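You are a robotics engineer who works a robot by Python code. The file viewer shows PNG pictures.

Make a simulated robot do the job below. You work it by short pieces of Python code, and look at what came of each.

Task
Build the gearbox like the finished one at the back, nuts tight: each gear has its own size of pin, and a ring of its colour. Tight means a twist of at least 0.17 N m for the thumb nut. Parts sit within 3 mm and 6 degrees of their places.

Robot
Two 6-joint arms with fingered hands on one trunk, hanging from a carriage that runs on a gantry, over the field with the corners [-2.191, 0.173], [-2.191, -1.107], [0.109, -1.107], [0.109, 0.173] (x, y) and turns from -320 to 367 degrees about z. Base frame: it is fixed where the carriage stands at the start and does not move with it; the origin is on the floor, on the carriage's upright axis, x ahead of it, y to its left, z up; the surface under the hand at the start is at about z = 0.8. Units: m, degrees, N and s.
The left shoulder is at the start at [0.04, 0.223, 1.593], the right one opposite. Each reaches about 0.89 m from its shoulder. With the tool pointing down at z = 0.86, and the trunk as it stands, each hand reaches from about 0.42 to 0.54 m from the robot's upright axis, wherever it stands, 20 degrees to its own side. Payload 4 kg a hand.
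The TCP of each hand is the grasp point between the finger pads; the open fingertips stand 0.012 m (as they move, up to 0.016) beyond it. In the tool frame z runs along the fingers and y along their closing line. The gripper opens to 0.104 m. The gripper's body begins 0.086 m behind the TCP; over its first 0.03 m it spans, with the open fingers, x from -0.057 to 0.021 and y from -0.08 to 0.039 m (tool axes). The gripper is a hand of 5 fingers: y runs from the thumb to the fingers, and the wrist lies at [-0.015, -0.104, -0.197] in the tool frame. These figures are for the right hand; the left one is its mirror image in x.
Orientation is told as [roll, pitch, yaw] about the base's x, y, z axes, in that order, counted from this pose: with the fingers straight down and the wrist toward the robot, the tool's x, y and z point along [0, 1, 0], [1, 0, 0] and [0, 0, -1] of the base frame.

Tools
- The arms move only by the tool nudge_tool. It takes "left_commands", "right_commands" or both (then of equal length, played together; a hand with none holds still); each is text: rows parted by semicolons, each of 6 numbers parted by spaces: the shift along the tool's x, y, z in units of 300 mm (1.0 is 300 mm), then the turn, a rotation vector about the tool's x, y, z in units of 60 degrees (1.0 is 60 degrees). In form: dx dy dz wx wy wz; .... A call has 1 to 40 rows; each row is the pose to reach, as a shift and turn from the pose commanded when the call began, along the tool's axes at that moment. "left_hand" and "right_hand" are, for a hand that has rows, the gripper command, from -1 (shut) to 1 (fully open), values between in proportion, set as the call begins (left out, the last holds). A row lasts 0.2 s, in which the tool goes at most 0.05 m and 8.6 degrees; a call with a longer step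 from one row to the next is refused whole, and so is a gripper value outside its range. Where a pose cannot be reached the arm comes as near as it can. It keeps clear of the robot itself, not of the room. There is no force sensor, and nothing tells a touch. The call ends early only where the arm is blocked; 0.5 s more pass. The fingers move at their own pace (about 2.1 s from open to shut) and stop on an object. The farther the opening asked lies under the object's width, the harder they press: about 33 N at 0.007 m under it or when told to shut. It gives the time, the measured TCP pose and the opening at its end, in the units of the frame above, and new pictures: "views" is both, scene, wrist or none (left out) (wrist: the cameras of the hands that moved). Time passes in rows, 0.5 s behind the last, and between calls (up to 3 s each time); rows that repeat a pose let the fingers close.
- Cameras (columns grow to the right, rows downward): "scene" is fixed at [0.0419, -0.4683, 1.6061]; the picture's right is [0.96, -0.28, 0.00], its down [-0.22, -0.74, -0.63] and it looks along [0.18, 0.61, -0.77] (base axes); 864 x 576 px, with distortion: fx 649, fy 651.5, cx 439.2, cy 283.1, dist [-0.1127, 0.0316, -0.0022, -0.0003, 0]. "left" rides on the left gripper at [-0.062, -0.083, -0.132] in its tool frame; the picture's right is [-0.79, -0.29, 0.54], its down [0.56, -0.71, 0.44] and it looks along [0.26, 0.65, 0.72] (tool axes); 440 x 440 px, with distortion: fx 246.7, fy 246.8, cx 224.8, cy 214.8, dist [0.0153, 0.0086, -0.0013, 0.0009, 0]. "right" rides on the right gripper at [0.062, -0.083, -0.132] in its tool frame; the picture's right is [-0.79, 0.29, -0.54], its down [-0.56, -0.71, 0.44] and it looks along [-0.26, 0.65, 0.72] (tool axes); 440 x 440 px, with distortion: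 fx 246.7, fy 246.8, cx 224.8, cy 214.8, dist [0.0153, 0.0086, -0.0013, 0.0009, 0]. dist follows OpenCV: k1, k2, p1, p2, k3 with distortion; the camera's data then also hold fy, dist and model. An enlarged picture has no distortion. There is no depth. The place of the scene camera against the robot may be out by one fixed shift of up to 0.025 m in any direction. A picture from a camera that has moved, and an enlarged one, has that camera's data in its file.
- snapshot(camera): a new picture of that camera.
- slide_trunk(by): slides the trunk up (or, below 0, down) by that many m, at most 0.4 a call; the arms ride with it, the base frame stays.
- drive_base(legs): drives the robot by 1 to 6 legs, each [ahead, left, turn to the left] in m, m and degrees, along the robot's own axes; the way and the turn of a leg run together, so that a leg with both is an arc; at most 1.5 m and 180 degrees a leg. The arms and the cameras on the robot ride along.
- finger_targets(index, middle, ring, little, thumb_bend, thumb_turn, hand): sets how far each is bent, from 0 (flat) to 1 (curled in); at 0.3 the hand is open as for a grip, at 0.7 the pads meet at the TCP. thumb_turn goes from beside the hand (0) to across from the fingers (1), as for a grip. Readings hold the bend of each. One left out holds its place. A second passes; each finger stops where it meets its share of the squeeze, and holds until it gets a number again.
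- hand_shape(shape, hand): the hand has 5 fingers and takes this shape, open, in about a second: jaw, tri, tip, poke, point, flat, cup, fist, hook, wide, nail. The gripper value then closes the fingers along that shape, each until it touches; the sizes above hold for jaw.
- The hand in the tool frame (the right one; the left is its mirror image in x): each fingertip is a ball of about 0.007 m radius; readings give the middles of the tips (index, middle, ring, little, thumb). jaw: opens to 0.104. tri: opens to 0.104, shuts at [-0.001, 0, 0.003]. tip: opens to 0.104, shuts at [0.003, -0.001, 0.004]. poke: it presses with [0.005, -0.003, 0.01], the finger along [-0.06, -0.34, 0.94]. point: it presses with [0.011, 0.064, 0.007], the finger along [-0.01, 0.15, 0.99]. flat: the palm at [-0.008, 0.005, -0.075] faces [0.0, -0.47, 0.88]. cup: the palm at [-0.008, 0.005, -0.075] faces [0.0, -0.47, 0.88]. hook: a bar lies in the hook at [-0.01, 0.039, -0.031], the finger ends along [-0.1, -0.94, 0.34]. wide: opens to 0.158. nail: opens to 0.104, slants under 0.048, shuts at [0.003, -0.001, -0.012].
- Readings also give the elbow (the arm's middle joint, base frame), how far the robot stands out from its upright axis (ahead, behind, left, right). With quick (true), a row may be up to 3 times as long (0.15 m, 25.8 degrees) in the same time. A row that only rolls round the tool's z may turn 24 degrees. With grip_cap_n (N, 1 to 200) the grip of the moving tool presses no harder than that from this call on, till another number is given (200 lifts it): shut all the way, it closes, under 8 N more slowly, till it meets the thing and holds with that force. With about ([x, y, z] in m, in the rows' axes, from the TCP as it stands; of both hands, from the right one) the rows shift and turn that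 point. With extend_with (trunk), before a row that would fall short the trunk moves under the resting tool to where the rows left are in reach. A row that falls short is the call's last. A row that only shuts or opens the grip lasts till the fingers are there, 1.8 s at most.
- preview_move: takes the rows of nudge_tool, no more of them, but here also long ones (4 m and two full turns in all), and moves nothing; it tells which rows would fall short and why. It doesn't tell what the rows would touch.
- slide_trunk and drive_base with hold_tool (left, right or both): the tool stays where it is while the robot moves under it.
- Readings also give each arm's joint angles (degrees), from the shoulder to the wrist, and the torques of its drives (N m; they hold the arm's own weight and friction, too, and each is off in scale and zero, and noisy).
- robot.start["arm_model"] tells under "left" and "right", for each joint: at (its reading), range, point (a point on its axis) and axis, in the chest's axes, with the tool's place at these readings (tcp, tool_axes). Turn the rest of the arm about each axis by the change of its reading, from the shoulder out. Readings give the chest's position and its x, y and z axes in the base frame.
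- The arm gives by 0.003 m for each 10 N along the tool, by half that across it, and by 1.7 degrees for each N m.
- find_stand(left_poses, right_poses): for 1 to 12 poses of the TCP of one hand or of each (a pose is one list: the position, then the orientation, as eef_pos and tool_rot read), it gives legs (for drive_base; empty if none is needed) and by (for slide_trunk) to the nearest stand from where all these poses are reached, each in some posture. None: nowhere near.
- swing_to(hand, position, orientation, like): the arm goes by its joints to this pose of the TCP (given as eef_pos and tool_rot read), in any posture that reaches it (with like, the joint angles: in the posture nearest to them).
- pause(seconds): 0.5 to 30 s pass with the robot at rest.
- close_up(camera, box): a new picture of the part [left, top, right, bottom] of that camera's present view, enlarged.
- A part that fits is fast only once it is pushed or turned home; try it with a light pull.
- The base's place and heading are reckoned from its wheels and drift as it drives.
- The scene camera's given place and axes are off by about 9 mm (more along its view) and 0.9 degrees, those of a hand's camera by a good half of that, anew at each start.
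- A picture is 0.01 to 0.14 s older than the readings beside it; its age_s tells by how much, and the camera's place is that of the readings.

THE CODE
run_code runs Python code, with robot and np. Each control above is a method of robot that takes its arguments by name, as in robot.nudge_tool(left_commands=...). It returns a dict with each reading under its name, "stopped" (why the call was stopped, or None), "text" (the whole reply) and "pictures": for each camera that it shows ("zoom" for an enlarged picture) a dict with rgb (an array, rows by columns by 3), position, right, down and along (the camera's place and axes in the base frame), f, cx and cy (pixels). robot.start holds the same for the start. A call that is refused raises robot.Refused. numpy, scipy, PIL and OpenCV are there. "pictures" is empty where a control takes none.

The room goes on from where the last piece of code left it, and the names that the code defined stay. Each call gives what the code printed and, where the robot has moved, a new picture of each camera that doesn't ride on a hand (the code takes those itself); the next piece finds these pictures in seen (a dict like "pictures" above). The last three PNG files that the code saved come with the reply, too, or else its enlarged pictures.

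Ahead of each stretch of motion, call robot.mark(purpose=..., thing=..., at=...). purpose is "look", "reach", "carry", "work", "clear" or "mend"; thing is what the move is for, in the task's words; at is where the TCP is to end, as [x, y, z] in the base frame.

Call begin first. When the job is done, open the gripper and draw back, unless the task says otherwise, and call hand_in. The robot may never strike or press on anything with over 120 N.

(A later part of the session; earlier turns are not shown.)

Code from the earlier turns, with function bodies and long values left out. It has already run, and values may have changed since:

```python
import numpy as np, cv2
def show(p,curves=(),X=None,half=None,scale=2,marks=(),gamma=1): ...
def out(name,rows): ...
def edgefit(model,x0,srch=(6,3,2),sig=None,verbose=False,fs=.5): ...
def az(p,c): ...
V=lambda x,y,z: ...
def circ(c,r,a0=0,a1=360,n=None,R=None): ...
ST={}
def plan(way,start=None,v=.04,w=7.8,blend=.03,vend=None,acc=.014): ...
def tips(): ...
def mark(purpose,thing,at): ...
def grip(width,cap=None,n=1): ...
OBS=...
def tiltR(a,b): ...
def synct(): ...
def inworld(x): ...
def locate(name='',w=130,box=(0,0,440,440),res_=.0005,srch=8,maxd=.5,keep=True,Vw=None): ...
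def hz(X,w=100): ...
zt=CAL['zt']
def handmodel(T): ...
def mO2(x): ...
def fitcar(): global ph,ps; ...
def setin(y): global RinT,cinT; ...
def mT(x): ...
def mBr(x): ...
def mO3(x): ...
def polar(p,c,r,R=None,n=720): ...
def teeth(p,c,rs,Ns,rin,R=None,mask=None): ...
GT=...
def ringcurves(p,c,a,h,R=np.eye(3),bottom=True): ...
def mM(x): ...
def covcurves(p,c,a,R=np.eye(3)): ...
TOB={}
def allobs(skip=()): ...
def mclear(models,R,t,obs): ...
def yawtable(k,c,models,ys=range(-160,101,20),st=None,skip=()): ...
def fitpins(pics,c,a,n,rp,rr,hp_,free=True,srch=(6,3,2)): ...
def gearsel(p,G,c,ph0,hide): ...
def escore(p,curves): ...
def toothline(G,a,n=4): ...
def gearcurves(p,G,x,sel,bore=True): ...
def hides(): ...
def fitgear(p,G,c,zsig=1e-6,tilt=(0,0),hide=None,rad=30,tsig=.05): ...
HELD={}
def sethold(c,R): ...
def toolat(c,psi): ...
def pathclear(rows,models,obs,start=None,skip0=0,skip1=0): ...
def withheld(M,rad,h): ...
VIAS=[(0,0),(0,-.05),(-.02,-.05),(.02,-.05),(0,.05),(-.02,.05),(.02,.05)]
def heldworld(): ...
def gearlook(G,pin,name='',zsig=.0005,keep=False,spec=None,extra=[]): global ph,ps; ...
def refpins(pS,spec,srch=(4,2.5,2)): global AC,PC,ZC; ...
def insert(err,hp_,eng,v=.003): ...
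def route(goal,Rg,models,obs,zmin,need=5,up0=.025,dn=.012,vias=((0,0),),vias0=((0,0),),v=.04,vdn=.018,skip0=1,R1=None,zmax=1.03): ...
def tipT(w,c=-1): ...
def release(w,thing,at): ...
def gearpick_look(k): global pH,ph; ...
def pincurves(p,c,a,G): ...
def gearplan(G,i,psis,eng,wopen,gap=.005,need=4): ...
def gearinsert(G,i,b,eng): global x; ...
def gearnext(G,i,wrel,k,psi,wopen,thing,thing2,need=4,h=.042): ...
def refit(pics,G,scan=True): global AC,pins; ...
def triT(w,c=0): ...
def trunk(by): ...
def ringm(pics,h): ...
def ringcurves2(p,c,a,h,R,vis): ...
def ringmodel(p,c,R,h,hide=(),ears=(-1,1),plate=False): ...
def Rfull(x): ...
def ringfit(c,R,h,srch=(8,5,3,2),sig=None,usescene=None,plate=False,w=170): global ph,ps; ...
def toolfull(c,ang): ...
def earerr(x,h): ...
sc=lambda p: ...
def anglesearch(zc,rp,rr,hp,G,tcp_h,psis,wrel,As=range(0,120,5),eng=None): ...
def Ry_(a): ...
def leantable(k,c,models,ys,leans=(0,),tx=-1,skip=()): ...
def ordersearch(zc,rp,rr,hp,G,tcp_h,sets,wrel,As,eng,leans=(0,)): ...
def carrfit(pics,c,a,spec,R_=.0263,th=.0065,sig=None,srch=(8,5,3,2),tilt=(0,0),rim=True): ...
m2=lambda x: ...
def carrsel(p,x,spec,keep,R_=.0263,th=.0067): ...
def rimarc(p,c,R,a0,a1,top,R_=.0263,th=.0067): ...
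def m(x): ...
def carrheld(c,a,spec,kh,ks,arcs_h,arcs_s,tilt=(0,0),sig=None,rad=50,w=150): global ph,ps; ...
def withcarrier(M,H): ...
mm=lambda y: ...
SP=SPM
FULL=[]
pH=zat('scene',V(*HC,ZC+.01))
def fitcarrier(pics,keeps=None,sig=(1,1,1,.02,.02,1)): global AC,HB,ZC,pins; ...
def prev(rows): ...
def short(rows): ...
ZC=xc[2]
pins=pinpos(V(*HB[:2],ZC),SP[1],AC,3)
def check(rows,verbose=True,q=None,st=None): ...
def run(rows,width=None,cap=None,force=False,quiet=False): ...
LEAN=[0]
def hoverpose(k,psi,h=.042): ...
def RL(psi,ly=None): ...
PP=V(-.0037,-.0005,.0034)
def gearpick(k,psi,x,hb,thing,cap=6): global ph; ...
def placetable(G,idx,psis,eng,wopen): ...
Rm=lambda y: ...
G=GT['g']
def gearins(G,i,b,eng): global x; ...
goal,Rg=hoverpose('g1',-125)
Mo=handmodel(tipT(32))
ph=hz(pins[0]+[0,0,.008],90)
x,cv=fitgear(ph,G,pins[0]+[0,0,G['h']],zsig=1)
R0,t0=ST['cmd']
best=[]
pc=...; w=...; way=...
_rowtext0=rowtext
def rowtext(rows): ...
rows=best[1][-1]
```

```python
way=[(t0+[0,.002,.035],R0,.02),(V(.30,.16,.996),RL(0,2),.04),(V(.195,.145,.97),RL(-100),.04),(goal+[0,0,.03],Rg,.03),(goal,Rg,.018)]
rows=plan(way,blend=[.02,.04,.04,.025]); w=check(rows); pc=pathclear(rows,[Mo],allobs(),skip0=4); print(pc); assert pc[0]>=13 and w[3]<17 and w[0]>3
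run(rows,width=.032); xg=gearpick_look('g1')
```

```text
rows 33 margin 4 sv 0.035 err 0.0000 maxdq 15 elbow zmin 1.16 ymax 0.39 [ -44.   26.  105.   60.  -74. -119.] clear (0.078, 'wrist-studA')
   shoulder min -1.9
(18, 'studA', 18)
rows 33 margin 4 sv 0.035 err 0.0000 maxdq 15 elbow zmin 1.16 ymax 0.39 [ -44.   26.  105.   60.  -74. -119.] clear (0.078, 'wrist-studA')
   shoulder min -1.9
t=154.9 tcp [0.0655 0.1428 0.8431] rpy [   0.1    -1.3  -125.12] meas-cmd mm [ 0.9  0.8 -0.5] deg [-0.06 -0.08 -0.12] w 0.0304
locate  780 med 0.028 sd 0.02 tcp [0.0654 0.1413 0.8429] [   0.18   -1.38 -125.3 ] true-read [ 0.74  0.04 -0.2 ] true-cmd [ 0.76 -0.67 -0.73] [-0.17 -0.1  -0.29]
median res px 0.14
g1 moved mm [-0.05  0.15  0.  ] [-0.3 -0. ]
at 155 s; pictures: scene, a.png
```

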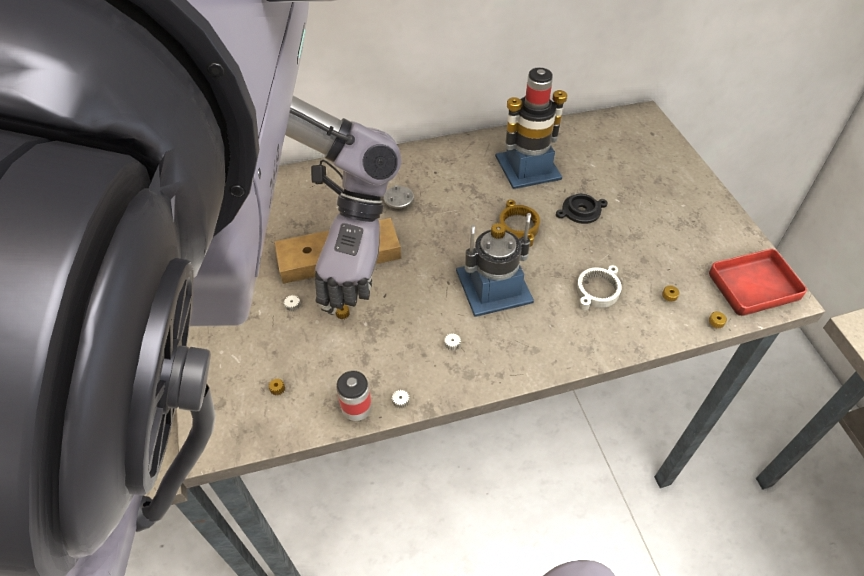

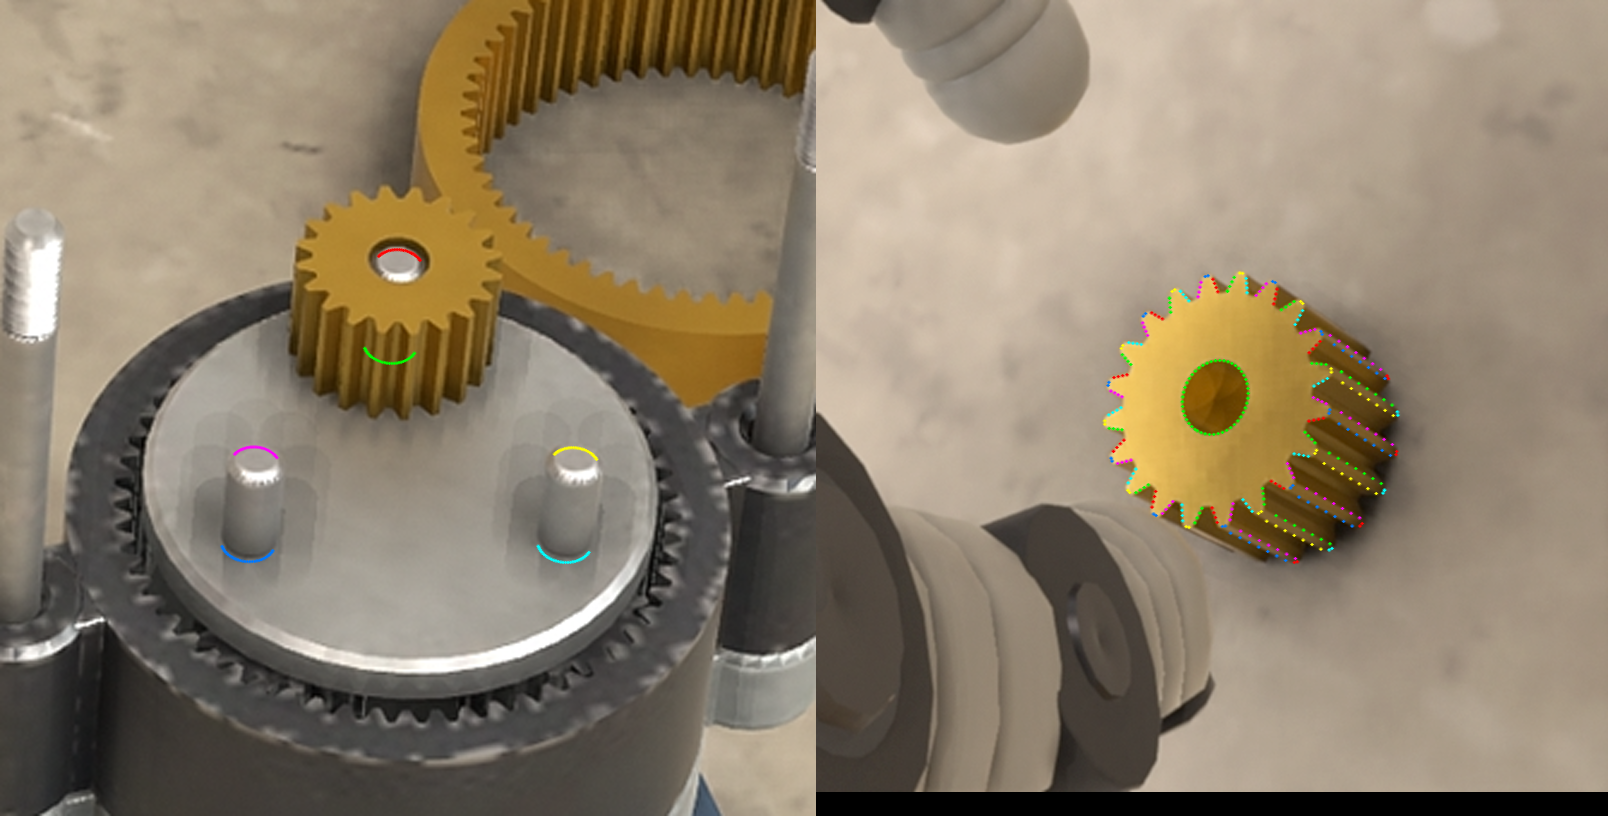

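```python
def leanplace(G,idx,psis,leans,eng,wopen,hb=.009):
    Ms=[handmodel(tipT(wopen,0)),handmodel(tipT(G['ro']*2e3-5,0))]
    for i in idx:
      for ly in leans:
        s='pin%d lean%d:'%(i,ly)
        for psi in psis:
            Rg=RL(psi,ly); goal=pins[i]+[0,0,SP[3]-eng+hb]-Rg@PP
            a=mclear(Ms,Rg,goal,{k:o for k,o in OBS.items() if k.startswith('stud')}); b=mclear(Ms[:1],Rg,goal,{k:o for k,o in OBS.items() if k.startswith('pin') and k!='pin%d'%i})
            s+=' %d:[%d %d]'%(psi,a[0],b[0])
        print(s)
refit([pH],G)
leanplace(G,(1,2),range(-140,-39,10),(-8,0,8),.007,26)
o_=OBS['pin2']; OBS['pin2']=(o_[0],G['ro'],ZC+G['h']); print('pin 2 full'); leanplace(G,(1,),range(-140,-39,10),(0,8,14),.007,26); OBS['pin2']=o_
o_=OBS['pin1']; OBS['pin1']=(o_[0],G['ro'],ZC+G['h']); print('pin 1 full'); leanplace(G,(2,),range(-140,-39,10),(-8,0,8),.007,26); OBS['pin1']=o_
```

```text
median res px 0.17
carrier centre-HB [0.2  0.33 0.01] ang 74.03
pin1 lean-8: -140:[4 -3] -130:[7 -4] -120:[10 -4] -110:[10 -3] -100:[2 -1] -90:[-1 2] -80:[-4 5] -70:[-5 9] -60:[2 12] -50:[8 13] -40:[4 9]
pin1 lean0: -140:[4 -3] -130:[7 -4] -120:[10 -4] -110:[13 -3] -100:[10 -1] -90:[8 2] -80:[5 5] -70:[3 9] -60:[7 12] -50:[7 13] -40:[2 9]
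pin1 lean8: -140:[4 -3] -130:[7 -4] -120:[10 -4] -110:[13 -3] -100:[15 -1] -90:[16 2] -80:[13 5] -70:[12 9] -60:[8 12] -50:[4 14] -40:[0 10]
pin2 lean-8: -140:[-10 14] -130:[-9 12] -120:[-4 9] -110:[2 5] -100:[2 2] -90:[-3 -1] -80:[-7 -3] -70:[-8 -4] -60:[-9 -4] -50:[-9 -3] -40:[-8 -1]
pin2 lean0: -140:[-9 14] -130:[-4 12] -120:[1 9] -110:[5 5] -100:[1 2] -90:[-2 -1] -80:[-5 -3] -70:[-7 -4] -60:[-9 -4] -50:[-9 -3] -40:[-9 -1]
pin2 lean8: -140:[-5 14] -130:[0 12] -120:[5 8] -110:[5 5] -100:[3 2] -90:[1 -1] -80:[0 -3] -70:[-2 -4] -60:[-4 -4] -50:[-7 -3] -40:[-9 -1]
pin 2 full
pin1 lean0: -140:[4 -3] -130:[7 -4] -120:[10 -4] -110:[13 -3] -100:[10 -1] -90:[8 2] -80:[5 5] -70:[3 9] -60:[7 9] -50:[7 6] -40:[2 2]
pin1 lean8: -140:[4 -3] -130:[7 -4] -120:[10 -4] -110:[13 -3] -100:[15 -1] -90:[16 2] -80:[13 5] -70:[12 9] -60:[8 9] -50:[4 6] -40:[0 2]
pin1 lean14: -140:[4 -3] -130:[7 -4] -120:[10 -4] -110:[13 -3] -100:[15 -1] -90:[16 2] -80:[14 5] -70:[10 9] -60:[6 9] -50:[2 6] -40:[-2 2]
pin 1 full
pin2 lean-8: -140:[-10 6] -130:[-9 9] -120:[-4 9] -110:[2 5] -100:[2 2] -90:[-3 -1] -80:[-7 -3] -70:[-8 -4] -60:[-9 -4] -50:[-9 -3] -40:[-8 -1]
pin2 lean0: -140:[-9 6] -130:[-4 9] -120:[1 9] -110:[5 5] -100:[1 2] -90:[-2 -1] -80:[-5 -3] -70:[-7 -4] -60:[-9 -4] -50:[-9 -3] -40:[-9 -1]
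pin2 lean8: -140:[-5 6] -130:[0 9] -120:[5 8] -110:[5 5] -100:[3 2] -90:[1 -1] -80:[0 -3] -70:[-2 -4] -60:[-4 -4] -50:[-7 -3] -40:[-9 -1]
at 155 s; pictures: none, as the robot has not moved
```

```python
LEAN[0]=8
def gearpick(k,psi,x,hb,thing,cap=6):
    global ph
    G=GT[k[0]]; c=x[:3]; synct(); Rg=RL(psi); g=V(c[0],c[1],zt+hb)-Rg@PP
    print('clear',mclear([handmodel(tipT(G['ro']*2e3+10))],Rg,g,allobs((k,))))
    mark('reach',thing,g); rows=plan([(g+[0,0,.018],Rg,.012),(g,Rg,.01)],blend=.008); run(rows); grip(0,cap=cap); tips()
    locate('',keep=False); ph=hz(c,74); x,cv=fitgear(ph,G,c); print('shift',np.round((x[:3]-c)*1e3,2),'tilt',np.round(np.degrees(x[3:5]),1))
    sethold(x[:3],tiltR(*x[3:5])); print('held',HELD['c']*1e3,'ball z',(inworld(PP)[2]-zt)*1e3); synct(); TOB.pop(k,None)
    out('b.png',[[show(ph,cv,scale=1.5,gamma=.7)]]); return x
PP=V(-.0032,-.0005,.0034)
x=gearpick('g1',-125,xg,.0088,'gold gear')
def carryroute(G,i,psi,need=6,gap=.005):
    Mh=withheld(handmodel(np.array(ST['rd']['left_fingertips'])*1e3),G['ro'],G['h'])
    goal,Rg=toolat(pins[i]+[0,0,SP[3]+G['h']+gap],psi)
    rows=route(goal,Rg,[Mh],allobs(),goal[2]+.008,need=need,dn=.004,vias=VIAS,R1=lambda y:toolat(V(0,0,0),y)[1],vdn=.012); check(rows)
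    print([mclear([Mh],*r,allobs()) for r in rows]); return rows
placetable(G,(2,),range(-125,-104,5),.007,26)
rows=carryroute(G,2,-115,need=5)
```

```text
clear (51, 'bf0')
rows 6 margin 21 sv 0.111 err 0.0000 maxdq 3 elbow zmin 1.25 ymax 0.26 [ -43.   26.   97.   68.  -67. -133.] clear (0.11, 'arm-studA')
   shoulder min 26.1
t=156.6 tcp [0.0634 0.1436 0.8126] rpy [   7.8    -3.   -124.62] meas-cmd mm [-0.5  0.7 -1.6] deg [0.1  0.18 0.37] w 0.0306
rows 1 margin 23 sv 0.111 err 0.0000 maxdq 0 elbow zmin 1.25 ymax 0.25 [ -43.   26.   97.   68.  -67. -133.] clear (0.122, 'arm-studA')
   shoulder min 26.1
t=158.1 tcp [0.0633 0.1437 0.8124] rpy [   7.8    -3.   -124.62] meas-cmd mm [-0.6  0.8 -1.8] deg [0.1  0.18 0.37] w 0.0142
tips [[-7.2, 11.9, 4.0], [9.5, -4.0, -51.6], [26.4, -6.9, -59.8], [42.6, -10.2, -64.9], [2.1, -16.5, 3.0]] bend [0.66, 0.96, 0.98, 0.99, 0.63, 1.0]
locate  619 med 0.027 sd 0.02 tcp [0.0641 0.142  0.8146] [   7.97   -3.02 -124.78] true-read [ 0.76 -2.12  0.38] true-cmd [ 0.26 -0.78  0.38] [-0.02  0.05  0.22]
median res px 0.23
shift [ 1.22 -0.08  0.  ] tilt [ 0.6 -1. ]
held [-2.2803 -1.4305 -0.3802] ball z 9.183327255860352
pin2: -125:[2 9 j36] -120:[4 8 j37] -115:[6 6 j39] -110:[5 4 j40] -105:[4 3 j41]
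route z 0.943 ((0, 0), (-0.02, -0.05)) clear (6, 'studB', 10) rows 12
rows 12 margin 15 sv 0.076 err 0.0000 maxdq 8 elbow zmin 1.21 ymax 0.35 [ -16.   38.  102.   79.  -82. -102.] clear (0.074, 'wrist-studB')
   shoulder min 27.2
[(59, 'bf0'), (68, 'bf0'), (82, 'bf0'), (99, ''), (84, 'studA'), (59, 'studA'), (26, 'studA'), (7, 'studA'), (32, 'disc'), (17, 'pin2'), (6, 'studB'), (6, 'studB')]
at 158 s; pictures: scene, b.png
```

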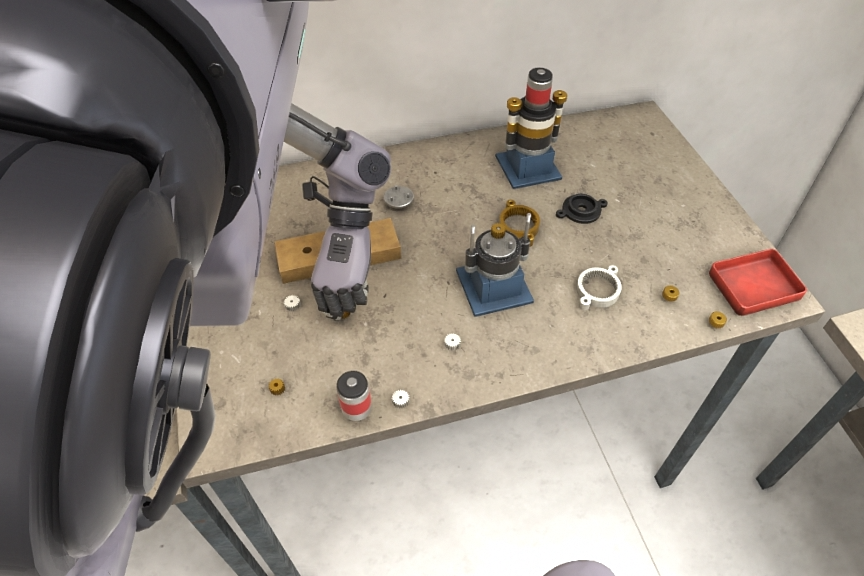

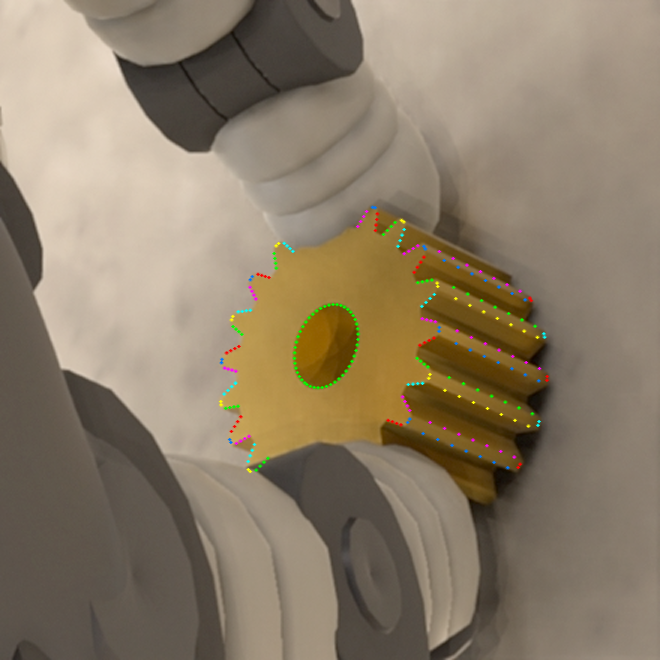

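```python
def fat(obs,keys,d): return {k:((o[0],o[1]+d,o[2]+d) if k in keys else o) for k,o in obs.items()}
def carryroute(G,i,psi,need=5,gap=.005,fatk=('motor',),d=.006,vias=None):
    Mh=withheld(handmodel(np.array(ST['rd']['left_fingertips'])*1e3),G['ro'],G['h'])
    goal,Rg=toolat(pins[i]+[0,0,SP[3]+G['h']+gap],psi)
    rows=route(goal,Rg,[Mh],fat(allobs(),fatk,d),goal[2]+.008,need=need,dn=.004,vias=vias or VIAS+[(-.02,-.065),(0,-.065)],R1=lambda y:toolat(V(0,0,0),y)[1],vdn=.012); check(rows)
    print([mclear([Mh],*r,allobs()) for r in rows]); return rows
rows=carryroute(G,2,-115,fatk=('motor','studA'))
mark('carry','gold gear',rows[-1][1]-[0,0,.012]); run(rows); tips()
x,b=gearlook(G,pins[2],spec=SP)
```

```text
route z 0.943 ((0, 0), (-0.02, -0.065)) clear (6, 'studA', 8) rows 13
rows 13 margin 15 sv 0.077 err 0.0000 maxdq 8 elbow zmin 1.20 ymax 0.34 [ -16.   38.  102.   79.  -82. -102.] clear (0.074, 'wrist-studB')
   shoulder min 27.2
[(58, 'bf0'), (67, 'bf0'), (79, 'bf0'), (99, ''), (89, 'studA'), (67, 'studA'), (39, 'studA'), (15, 'studA'), (26, 'studA'), (37, 'disc'), (14, 'studB'), (6, 'studB'), (6, 'studB')]
rows 13 margin 15 sv 0.077 err 0.0000 maxdq 8 elbow zmin 1.20 ymax 0.34 [ -16.   38.  102.   79.  -82. -102.] clear (0.074, 'wrist-studB')
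   shoulder min 27.2
t=161.2 tcp [0.3228 0.1165 0.9329] rpy [   7.3    -3.8  -115.42] meas-cmd mm [ 0.4  1.1 -2.5] deg [ 0.34  0.03 -0.17] w 0.0134
tips [[-7.2, 11.9, 4.0], [9.1, -2.6, -59.5], [27.2, -5.7, -66.1], [42.7, -8.0, -71.4], [2.1, -16.5, 3.0]] bend [0.66, 1.0, 1.0, 1.0, 0.64, 1.0]
locate  516 med 0.033 sd 0.04 tcp [0.3226 0.1145 0.9348] [   7.47   -3.99 -115.47] true-read [ 0.39 -1.31  0.4 ] true-cmd [ 0.28 -0.82 -0.6 ] [ 0.09 -0.05 -0.2 ]
median res px 0.16
in tool [-2.86 -1.71 -0.5 ] was [-2.28 -1.43 -0.38] tilt [0.2 0.3] bottom-pin base mm [-0.19 -0.26 17.12]
at 161 s; pictures: scene, a.png
```

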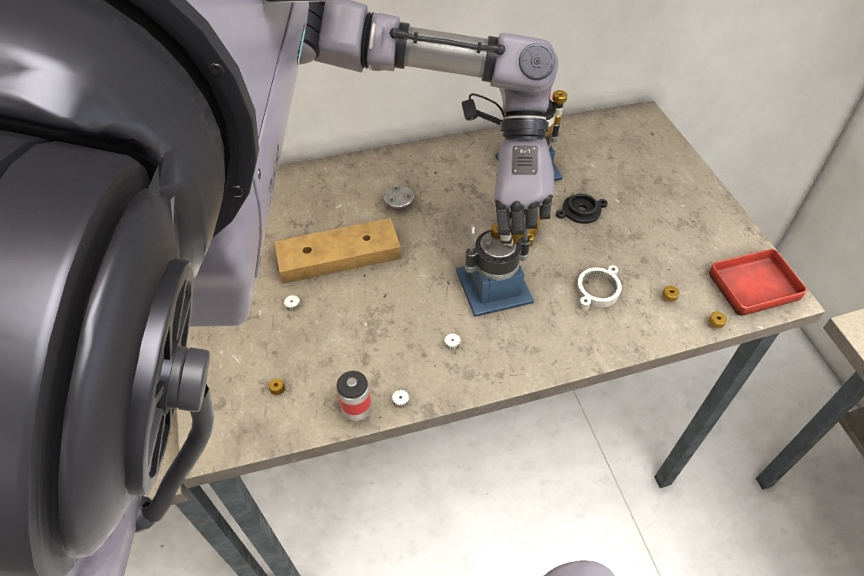

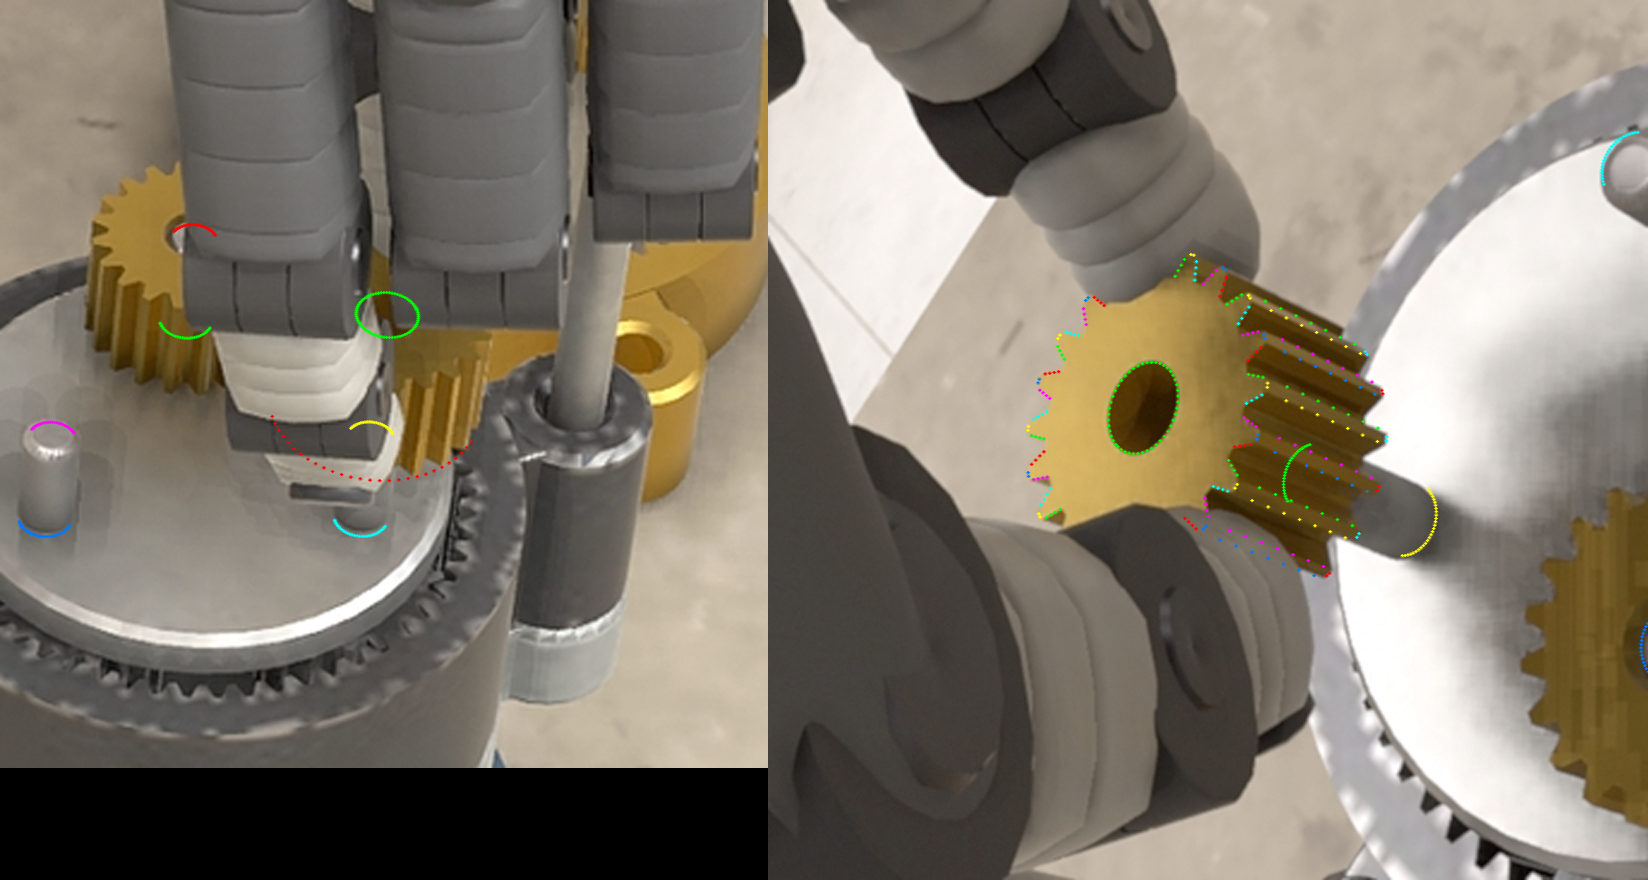

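```python
b=gearins(G,2,b,.0075)
```

```text
rows 4 margin 33 sv 0.108 err 0.0000 maxdq 1 elbow zmin 1.22 ymax 0.27 [ -15.   36.   99.   77.  -82. -104.] clear (0.062, 'wrist-studB')
   shoulder min 35.9
t=162.5 tcp [0.3221 0.1165 0.9229] rpy [   7.3    -3.8  -115.42] meas-cmd mm [-0.8  1.7 -0. ] deg [0.25 0.07 0.04] w 0.0134
tips [[-7.2, 11.9, 4.0], [9.1, -2.6, -59.5], [27.2, -5.7, -66.1], [42.7, -8.0, -71.4], [2.1, -16.5, 3.0]] bend [0.66, 1.0, 1.0, 1.0, 0.64, 1.0]
locate  493 med 0.035 sd 0.04 tcp [0.3225 0.1146 0.9233] [   7.48   -3.9  -115.52] true-read [ 1.25 -1.72  0.67] true-cmd [-0.36 -0.17  0.41] [ 0.08 -0.05 -0.05]
median res px 0.15
in tool [-2.94 -1.87 -0.71] was [-2.86 -1.71 -0.5 ] tilt [ 0.3 -0.1] bottom-pin base mm [-0.29  0.04  5.8 ]
at 163 s; pictures: scene, a.png
```

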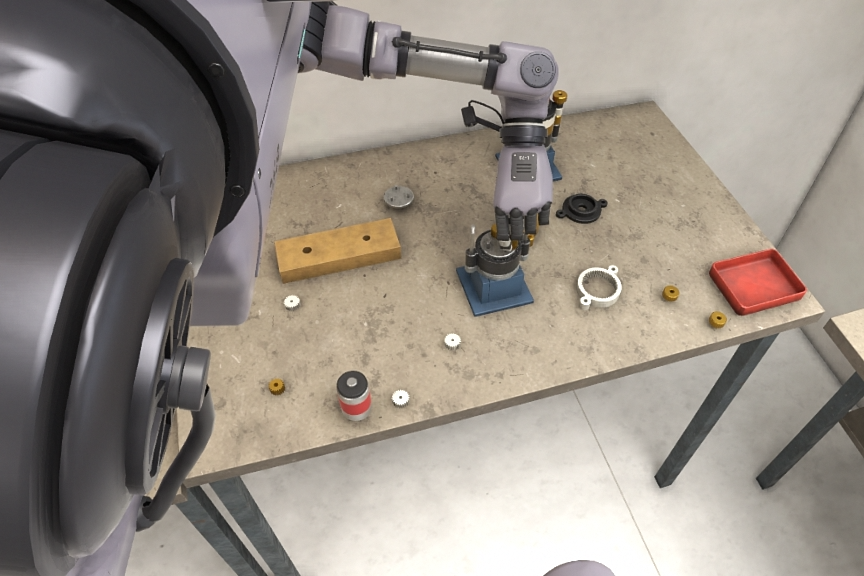

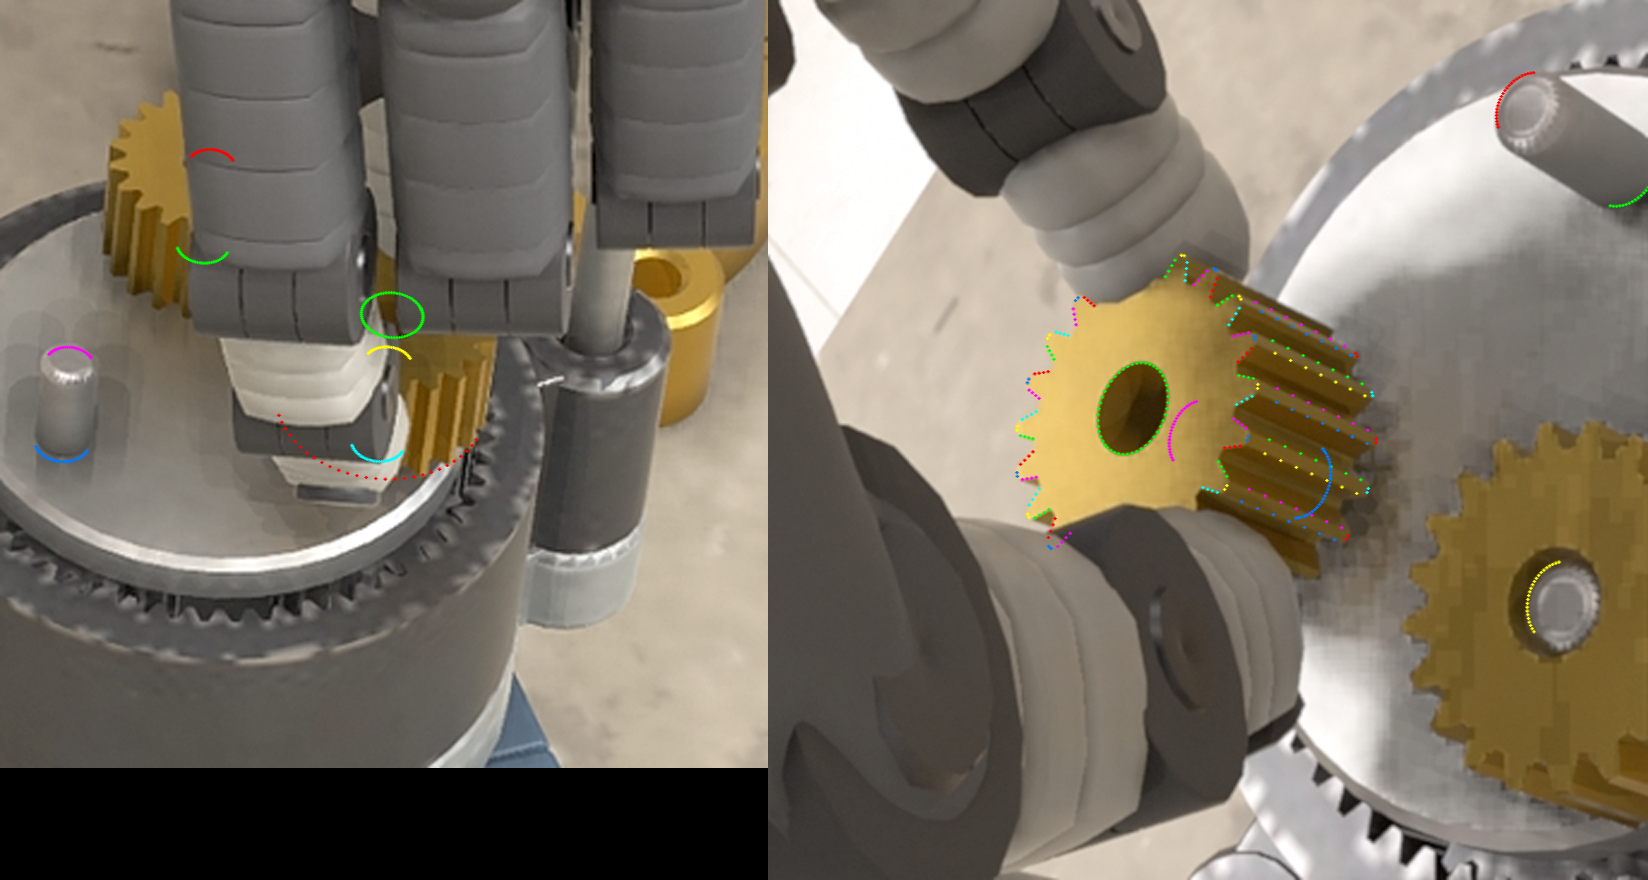

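```python
def seated(G,i):
    global ph
    locate('',keep=False); ph=hz(pins[i]+[0,0,.008],90); x,cv=fitgear(ph,G,pins[i]+[0,0,G['h']],zsig=1); print('seated top-pin base',(x[:3]-pins[i])*1e3,np.degrees(x[3:5]))
    out('b.png',[[show(ph,cv,scale=1.5,gamma=.7)]]); return abs(x[2]-ZC-G['h'])<.002
def nextroute(G,i,k,psi,wopen,need=4,fatk=('motor',),d=.006,h=.042):
    synct(); 
    if i not in FULL: FULL.append(i)
    OBS['pin%d'%i]=(pins[i][:2],G['ro'],ZC+G['h'])
    goal,Rg=hoverpose(k,psi,h); Mo=handmodel(tipT(wopen*1e3)); ob=allobs(); ob.pop('pin%d'%i)
    rows=route(goal,Rg,[Mo],fat(ob,fatk,d),ZC+G['h']+.011+.014,need=need,vias0=VIAS+[(-.02,-.065),(0,-.065)],R1=RL); check(rows)
    print([mclear([Mo],*r,allobs()) for r in rows]); return rows
rows=nextroute(G,2,'g3',-140,.032,need=3,fatk=('motor','studA'),d=.008)
print(prev(rows)[:150])
```

```text
route z 0.943 ((-0.02, -0.05), (0, 0)) clear (7, 'studB', 1) rows 15
rows 15 margin 11 sv 0.080 err 0.0000 maxdq 6 elbow zmin 1.21 ymax 0.27 [ -53.   -0.  109.   37.  -79. -143.] clear (0.071, 'wrist-studB')
   shoulder min -0.1
[(7, 'studB'), (10, 'studB'), (22, 'pin2'), (25, 'studA'), (38, 'studA'), (68, 'studA'), (84, 'motor'), (71, 'motor'), (63, 'motor'), (60, 'motor'), (55, 'motor'), (53, 'motor'), (46, 'g3'), (29, 'g3'), (21, 'g3')]
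every row is in reach
left fingertips at the last pose, as now bent (base frame): [[-0.067, 0.03, 0.841], [-0.047, 0.036, 0.905], [-0.035, 0.025, 0.91
at 163 s; pictures: scene
```

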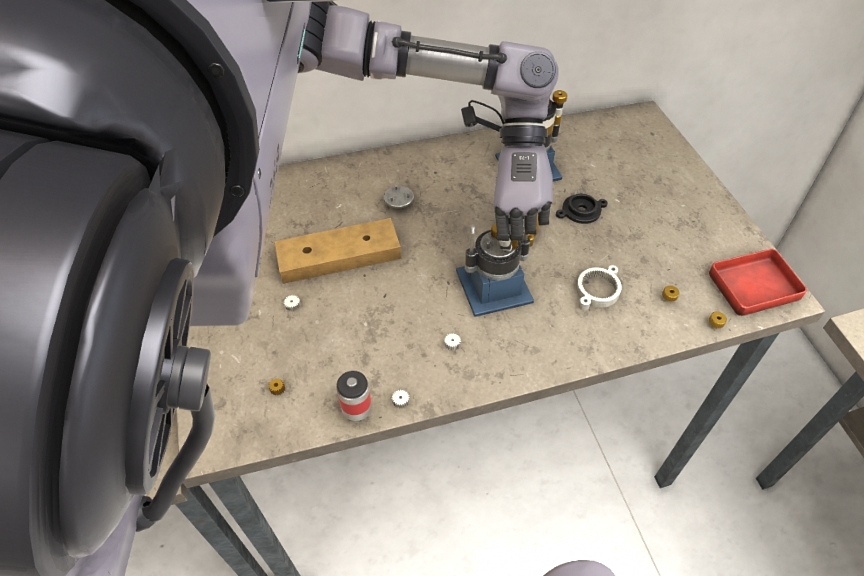

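```python
release(.024,'gold gear',rows[1][1])
if seated(G,2):
    mark('reach','gold gear',rows[-1][1]); run(rows,width=.032); xg=gearpick_look('g3')
```

```text
rows 1 margin 33 sv 0.110 err 0.0000 maxdq 0 elbow zmin 1.22 ymax 0.27 [ -15.   36.   99.   77.  -82. -104.] clear (0.062, 'wrist-studB')
   shoulder min 35.9
t=164.0 tcp [0.3221 0.1165 0.9229] rpy [   7.5    -3.8  -115.52] meas-cmd mm [-0.4  1.9 -0.4] deg [ 0.08 -0.06 -0.  ] w 0.0233
tips [[-6.8, 19.4, 5.1], [10.3, -4.0, -47.5], [26.3, -6.8, -57.0], [42.1, -10.0, -63.5], [-0.4, -20.3, 3.8]] bend [0.6, 0.94, 0.96, 0.97, 0.6, 1.0]
locate  498 med 0.035 sd 0.04 tcp [0.3224 0.1149 0.9231] [   7.48   -3.87 -115.51] true-read [ 1.12 -1.43  0.38] true-cmd [-0.09  0.33 -0.22] [ 0.03 -0.01  0.01]
median res px 0.17
seated top-pin base [ 0.053   0.0473 12.5536] [ 0.0538 -0.0338]
rows 15 margin 11 sv 0.080 err 0.0000 maxdq 6 elbow zmin 1.21 ymax 0.27 [ -53.   -0.  109.   37.  -79. -143.] clear (0.071, 'wrist-studB')
   shoulder min -0.1
t=167.5 tcp [-0.0535  0.0346  0.8449] rpy [   8.     -3.2  -139.32] meas-cmd mm [-0.2  0.8  0.7] deg [-0.14  0.17  0.68] w 0.0305
locate  290 med 0.031 sd 0.07 tcp [-0.054   0.0337  0.8461] [   8.09   -3.39 -139.54] true-read [ 0.33 -1.27  1.03] true-cmd [-0.69 -0.16  1.92] [-0.33  0.25  0.46]
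median res px 0.20
g3 moved mm [-0.02  0.17 -0.  ] [ 0.1 -0. ]
at 168 s; pictures: scene, b.png, a.png
```

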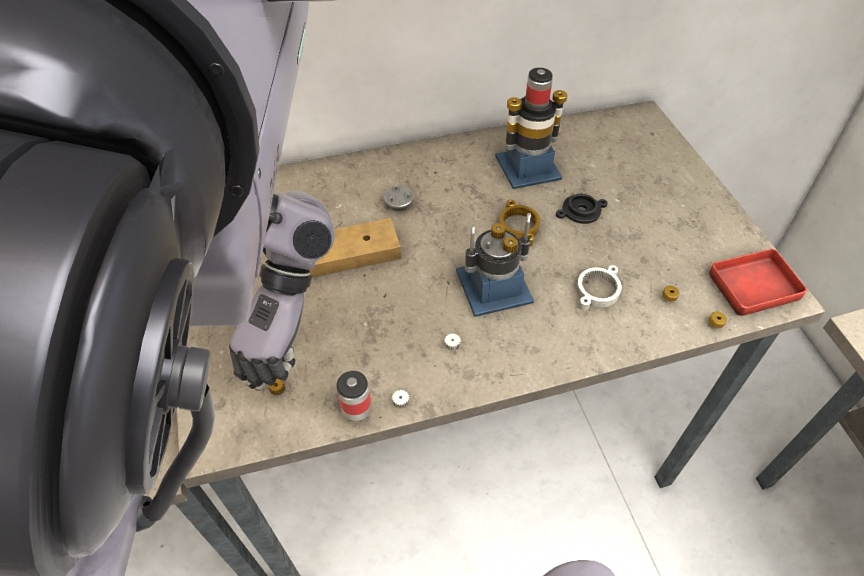

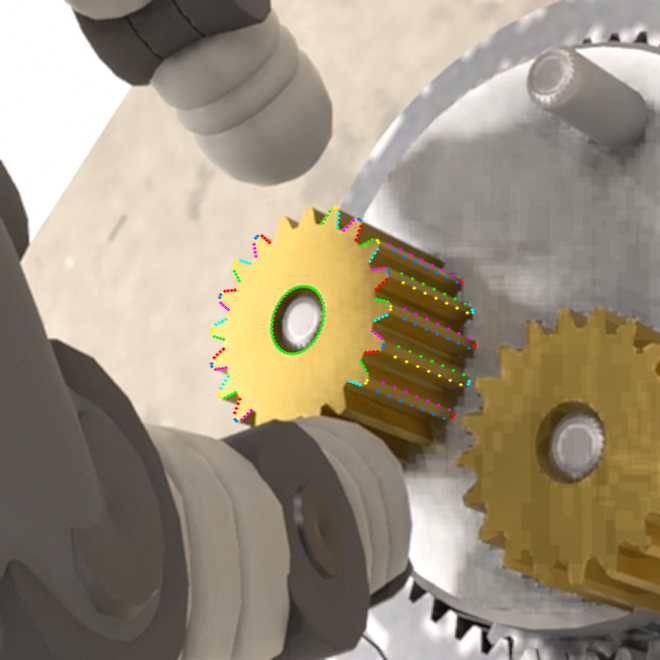

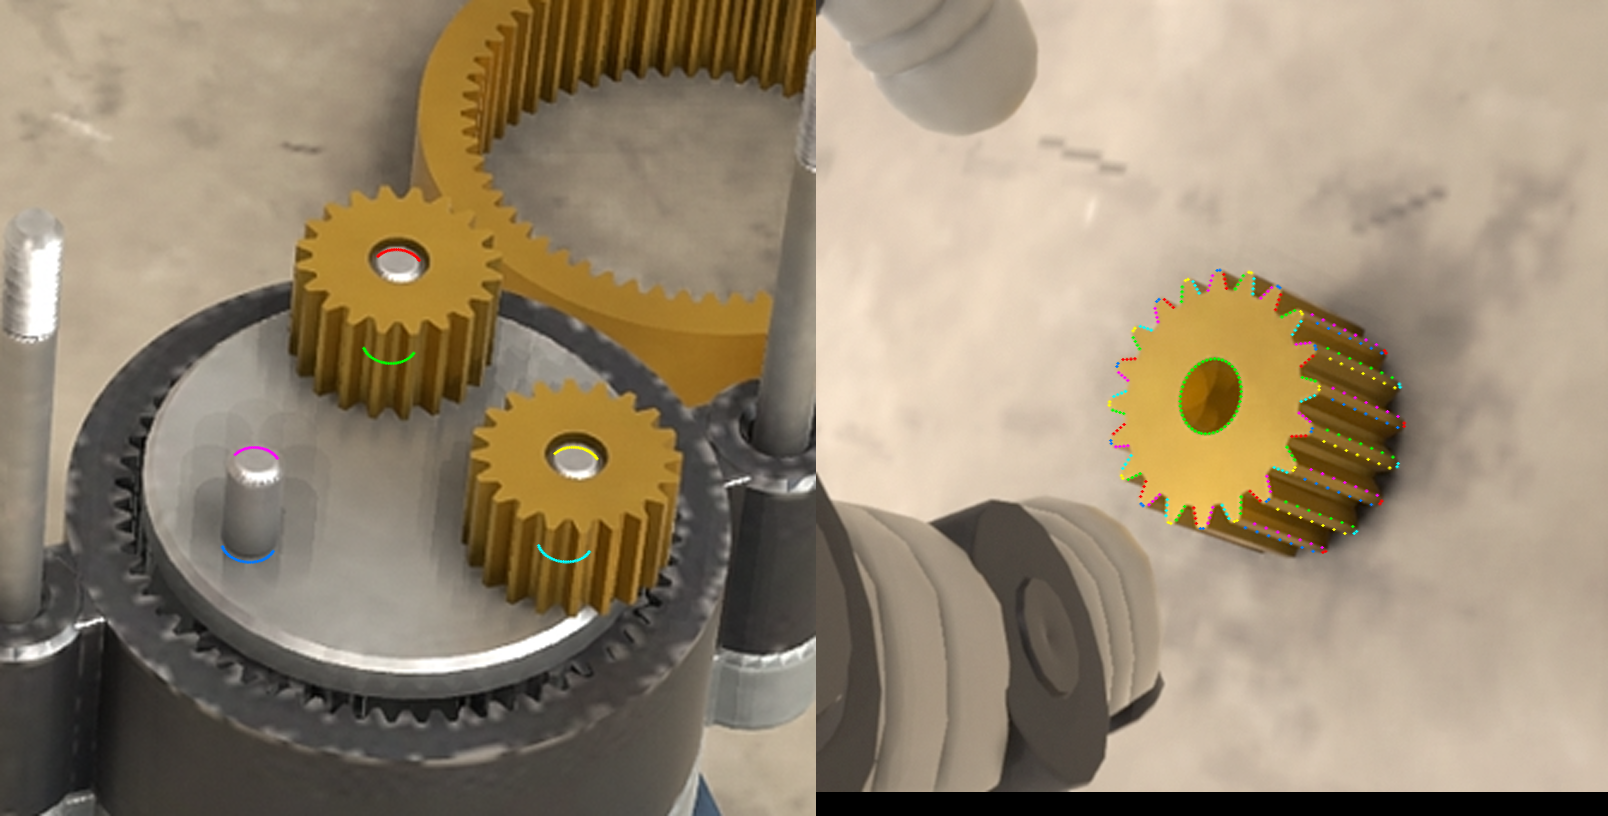

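```python
refit([pH],G)
x=gearpick('g3',-140,xg,.0088,'gold gear')
placetable(G,(1,),range(-80,-59,5),.008,26)
rows=carryroute(G,1,-70,need=8,fatk=('motor',),d=.012)
```

```text
median res px 0.14
carrier centre-HB [0.3  0.   0.01] ang 72.95
clear (55, 'motor')
rows 4 margin 13 sv 0.122 err 0.0000 maxdq 2 elbow zmin 1.25 ymax 0.12 [ -50.    0.  102.   37.  -76. -145.] clear (0.074, 'wrist-motor')
   shoulder min 0.2
t=168.7 tcp [-0.0523  0.0364  0.8131] rpy [   7.7    -2.9  -139.92] meas-cmd mm [ 1.5  1.5 -1.1] deg [0.28 0.13 0.06] w 0.0304
rows 1 margin 16 sv 0.128 err 0.0000 maxdq 0 elbow zmin 1.25 ymax 0.12 [ -50.    0.  102.   37.  -76. -145.] clear (0.074, 'wrist-motor')
   shoulder min 0.2
t=170.2 tcp [-0.0523  0.0362  0.8129] rpy [   7.7    -2.9  -139.92] meas-cmd mm [ 1.5  1.3 -1.3] deg [0.28 0.13 0.06] w 0.0145
tips [[-6.4, 10.3, 4.1], [9.9, -3.6, -51.7], [26.8, -6.5, -60.1], [42.2, -9.7, -66.4], [0.3, -16.1, 3.1]] bend [0.67, 0.96, 0.98, 0.99, 0.63, 1.0]
locate  275 med 0.035 sd 0.06 tcp [-0.0533  0.035   0.8144] [   7.76   -2.96 -139.99] true-read [-0.15 -1.37  0.46] true-cmd [0.51 0.1  0.21] [0.2  0.14 0.  ]
median res px 0.20
shift [2.29 0.21 0.  ] tilt [0.8 0.3]
held [-1.5913 -1.7259 -0.4698] ball z 9.017178558163197
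pin1: -80:[14 7 j46] -75:[12 9 j45] -70:[11 10 j43] -65:[9 12 j41] -60:[7 10 j38]
route z 0.943 ((0, 0), (0.02, -0.05)) clear (9, 'studA', 13) rows 15
rows 15 margin 5 sv 0.075 err 0.0000 maxdq 11 elbow zmin 1.24 ymax 0.32 [-40.  42. 117.  63. -37. -59.] clear (0.076, 'wrist-studA')
   shoulder min 0.1
[(54, 'motor'), (51, 'motor'), (46, 'motor'), (57, 'motor'), (64, 'motor'), (68, 'motor'), (77, 'motor'), (96, 'motor'), (75, 'studA'), (45, 'studA'), (20, 'studA'), (22, 'studA'), (13, 'pin2'), (10, 'studA'), (10, 'pin1')]
at 170 s; pictures: scene, b.png
```

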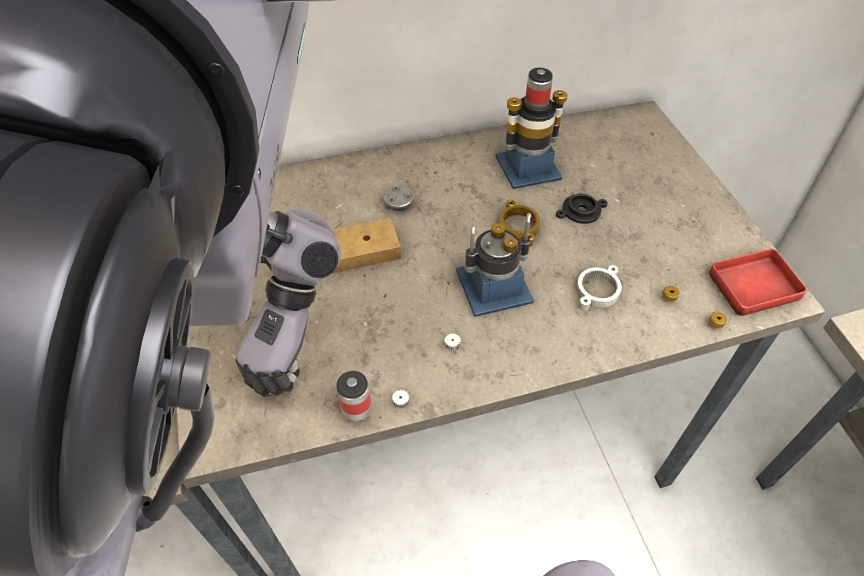

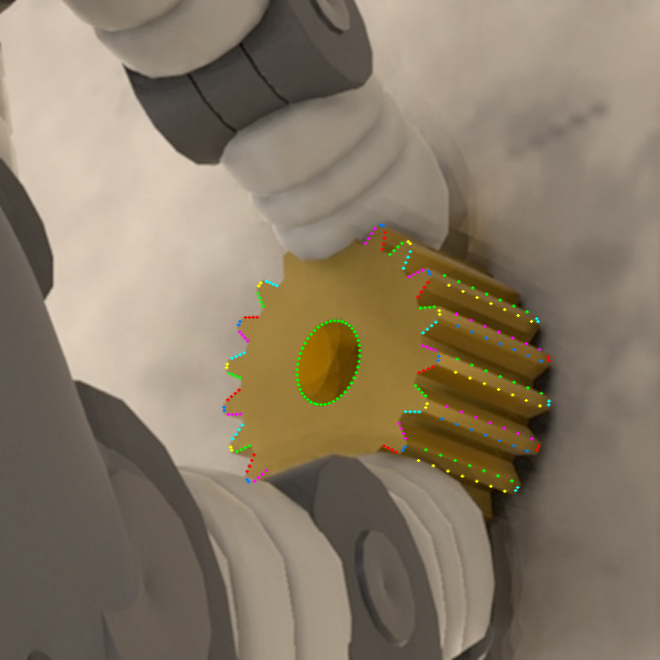

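```python
def pinfit(i,pics,top=True):
    def m(y):
        q=V(y[0],y[1],ZC); L=[]
        for p,tp in pics:
            A=az(p,q); L+=[(p,circ(q,SP[2],A-70,A+70))]+([(p,circ(q+[0,0,SP[3]-.001],SP[2]-.0003,A+120,A+240))] if tp else [])
        return L
    y=edgefit(m,pins[i][:2],srch=(4,3,2),verbose=True); print('pin moved',(y-pins[i][:2])*1e3); return V(y[0],y[1],ZC)
pins[1]=pinfit(1,[(pH,1)])
mark('carry','gold gear',rows[-1][1]-[0,0,.012]); run(rows); tips()
x,b=gearlook(G,pins[1],spec=SP); q=pinfit(1,[(pH,1),(ph,0)])
```

```text
median res px 0.13
pin moved [0.0118 0.0101]
rows 15 margin 5 sv 0.075 err 0.0000 maxdq 11 elbow zmin 1.24 ymax 0.32 [-40.  42. 117.  63. -37. -59.] clear (0.076, 'wrist-studA')
   shoulder min 0.1
t=173.7 tcp [0.2926 0.1232 0.9345] rpy [  8.7   -3.1  -70.52] meas-cmd mm [ 1.2 -2.4 -0.8] deg [ 0.22 -0.08 -0.27] w 0.0137
tips [[-6.4, 10.3, 4.1], [9.8, -2.3, -58.9], [26.9, -4.2, -64.5], [42.6, -6.9, -70.4], [1.1, -16.0, 3.1]] bend [0.67, 1.0, 1.0, 1.0, 0.64, 1.0]
locate  476 med 0.033 sd 0.04 tcp [0.2926 0.1224 0.9353] [  8.73  -3.17 -70.56] true-read [ 0.82 -1.41  0.81] true-cmd [ 1.25 -3.17  0.  ] [ 0.17 -0.13 -0.31]
median res px 0.21
in tool [-2.47 -2.33 -0.58] was [-1.59 -1.73 -0.47] tilt [-0.7 -0. ] bottom-pin base mm [ 0.22 -3.05 17.65]
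median res px 0.21
pin moved [-0.0586 -0.0035]
at 174 s; pictures: scene, a.png
```

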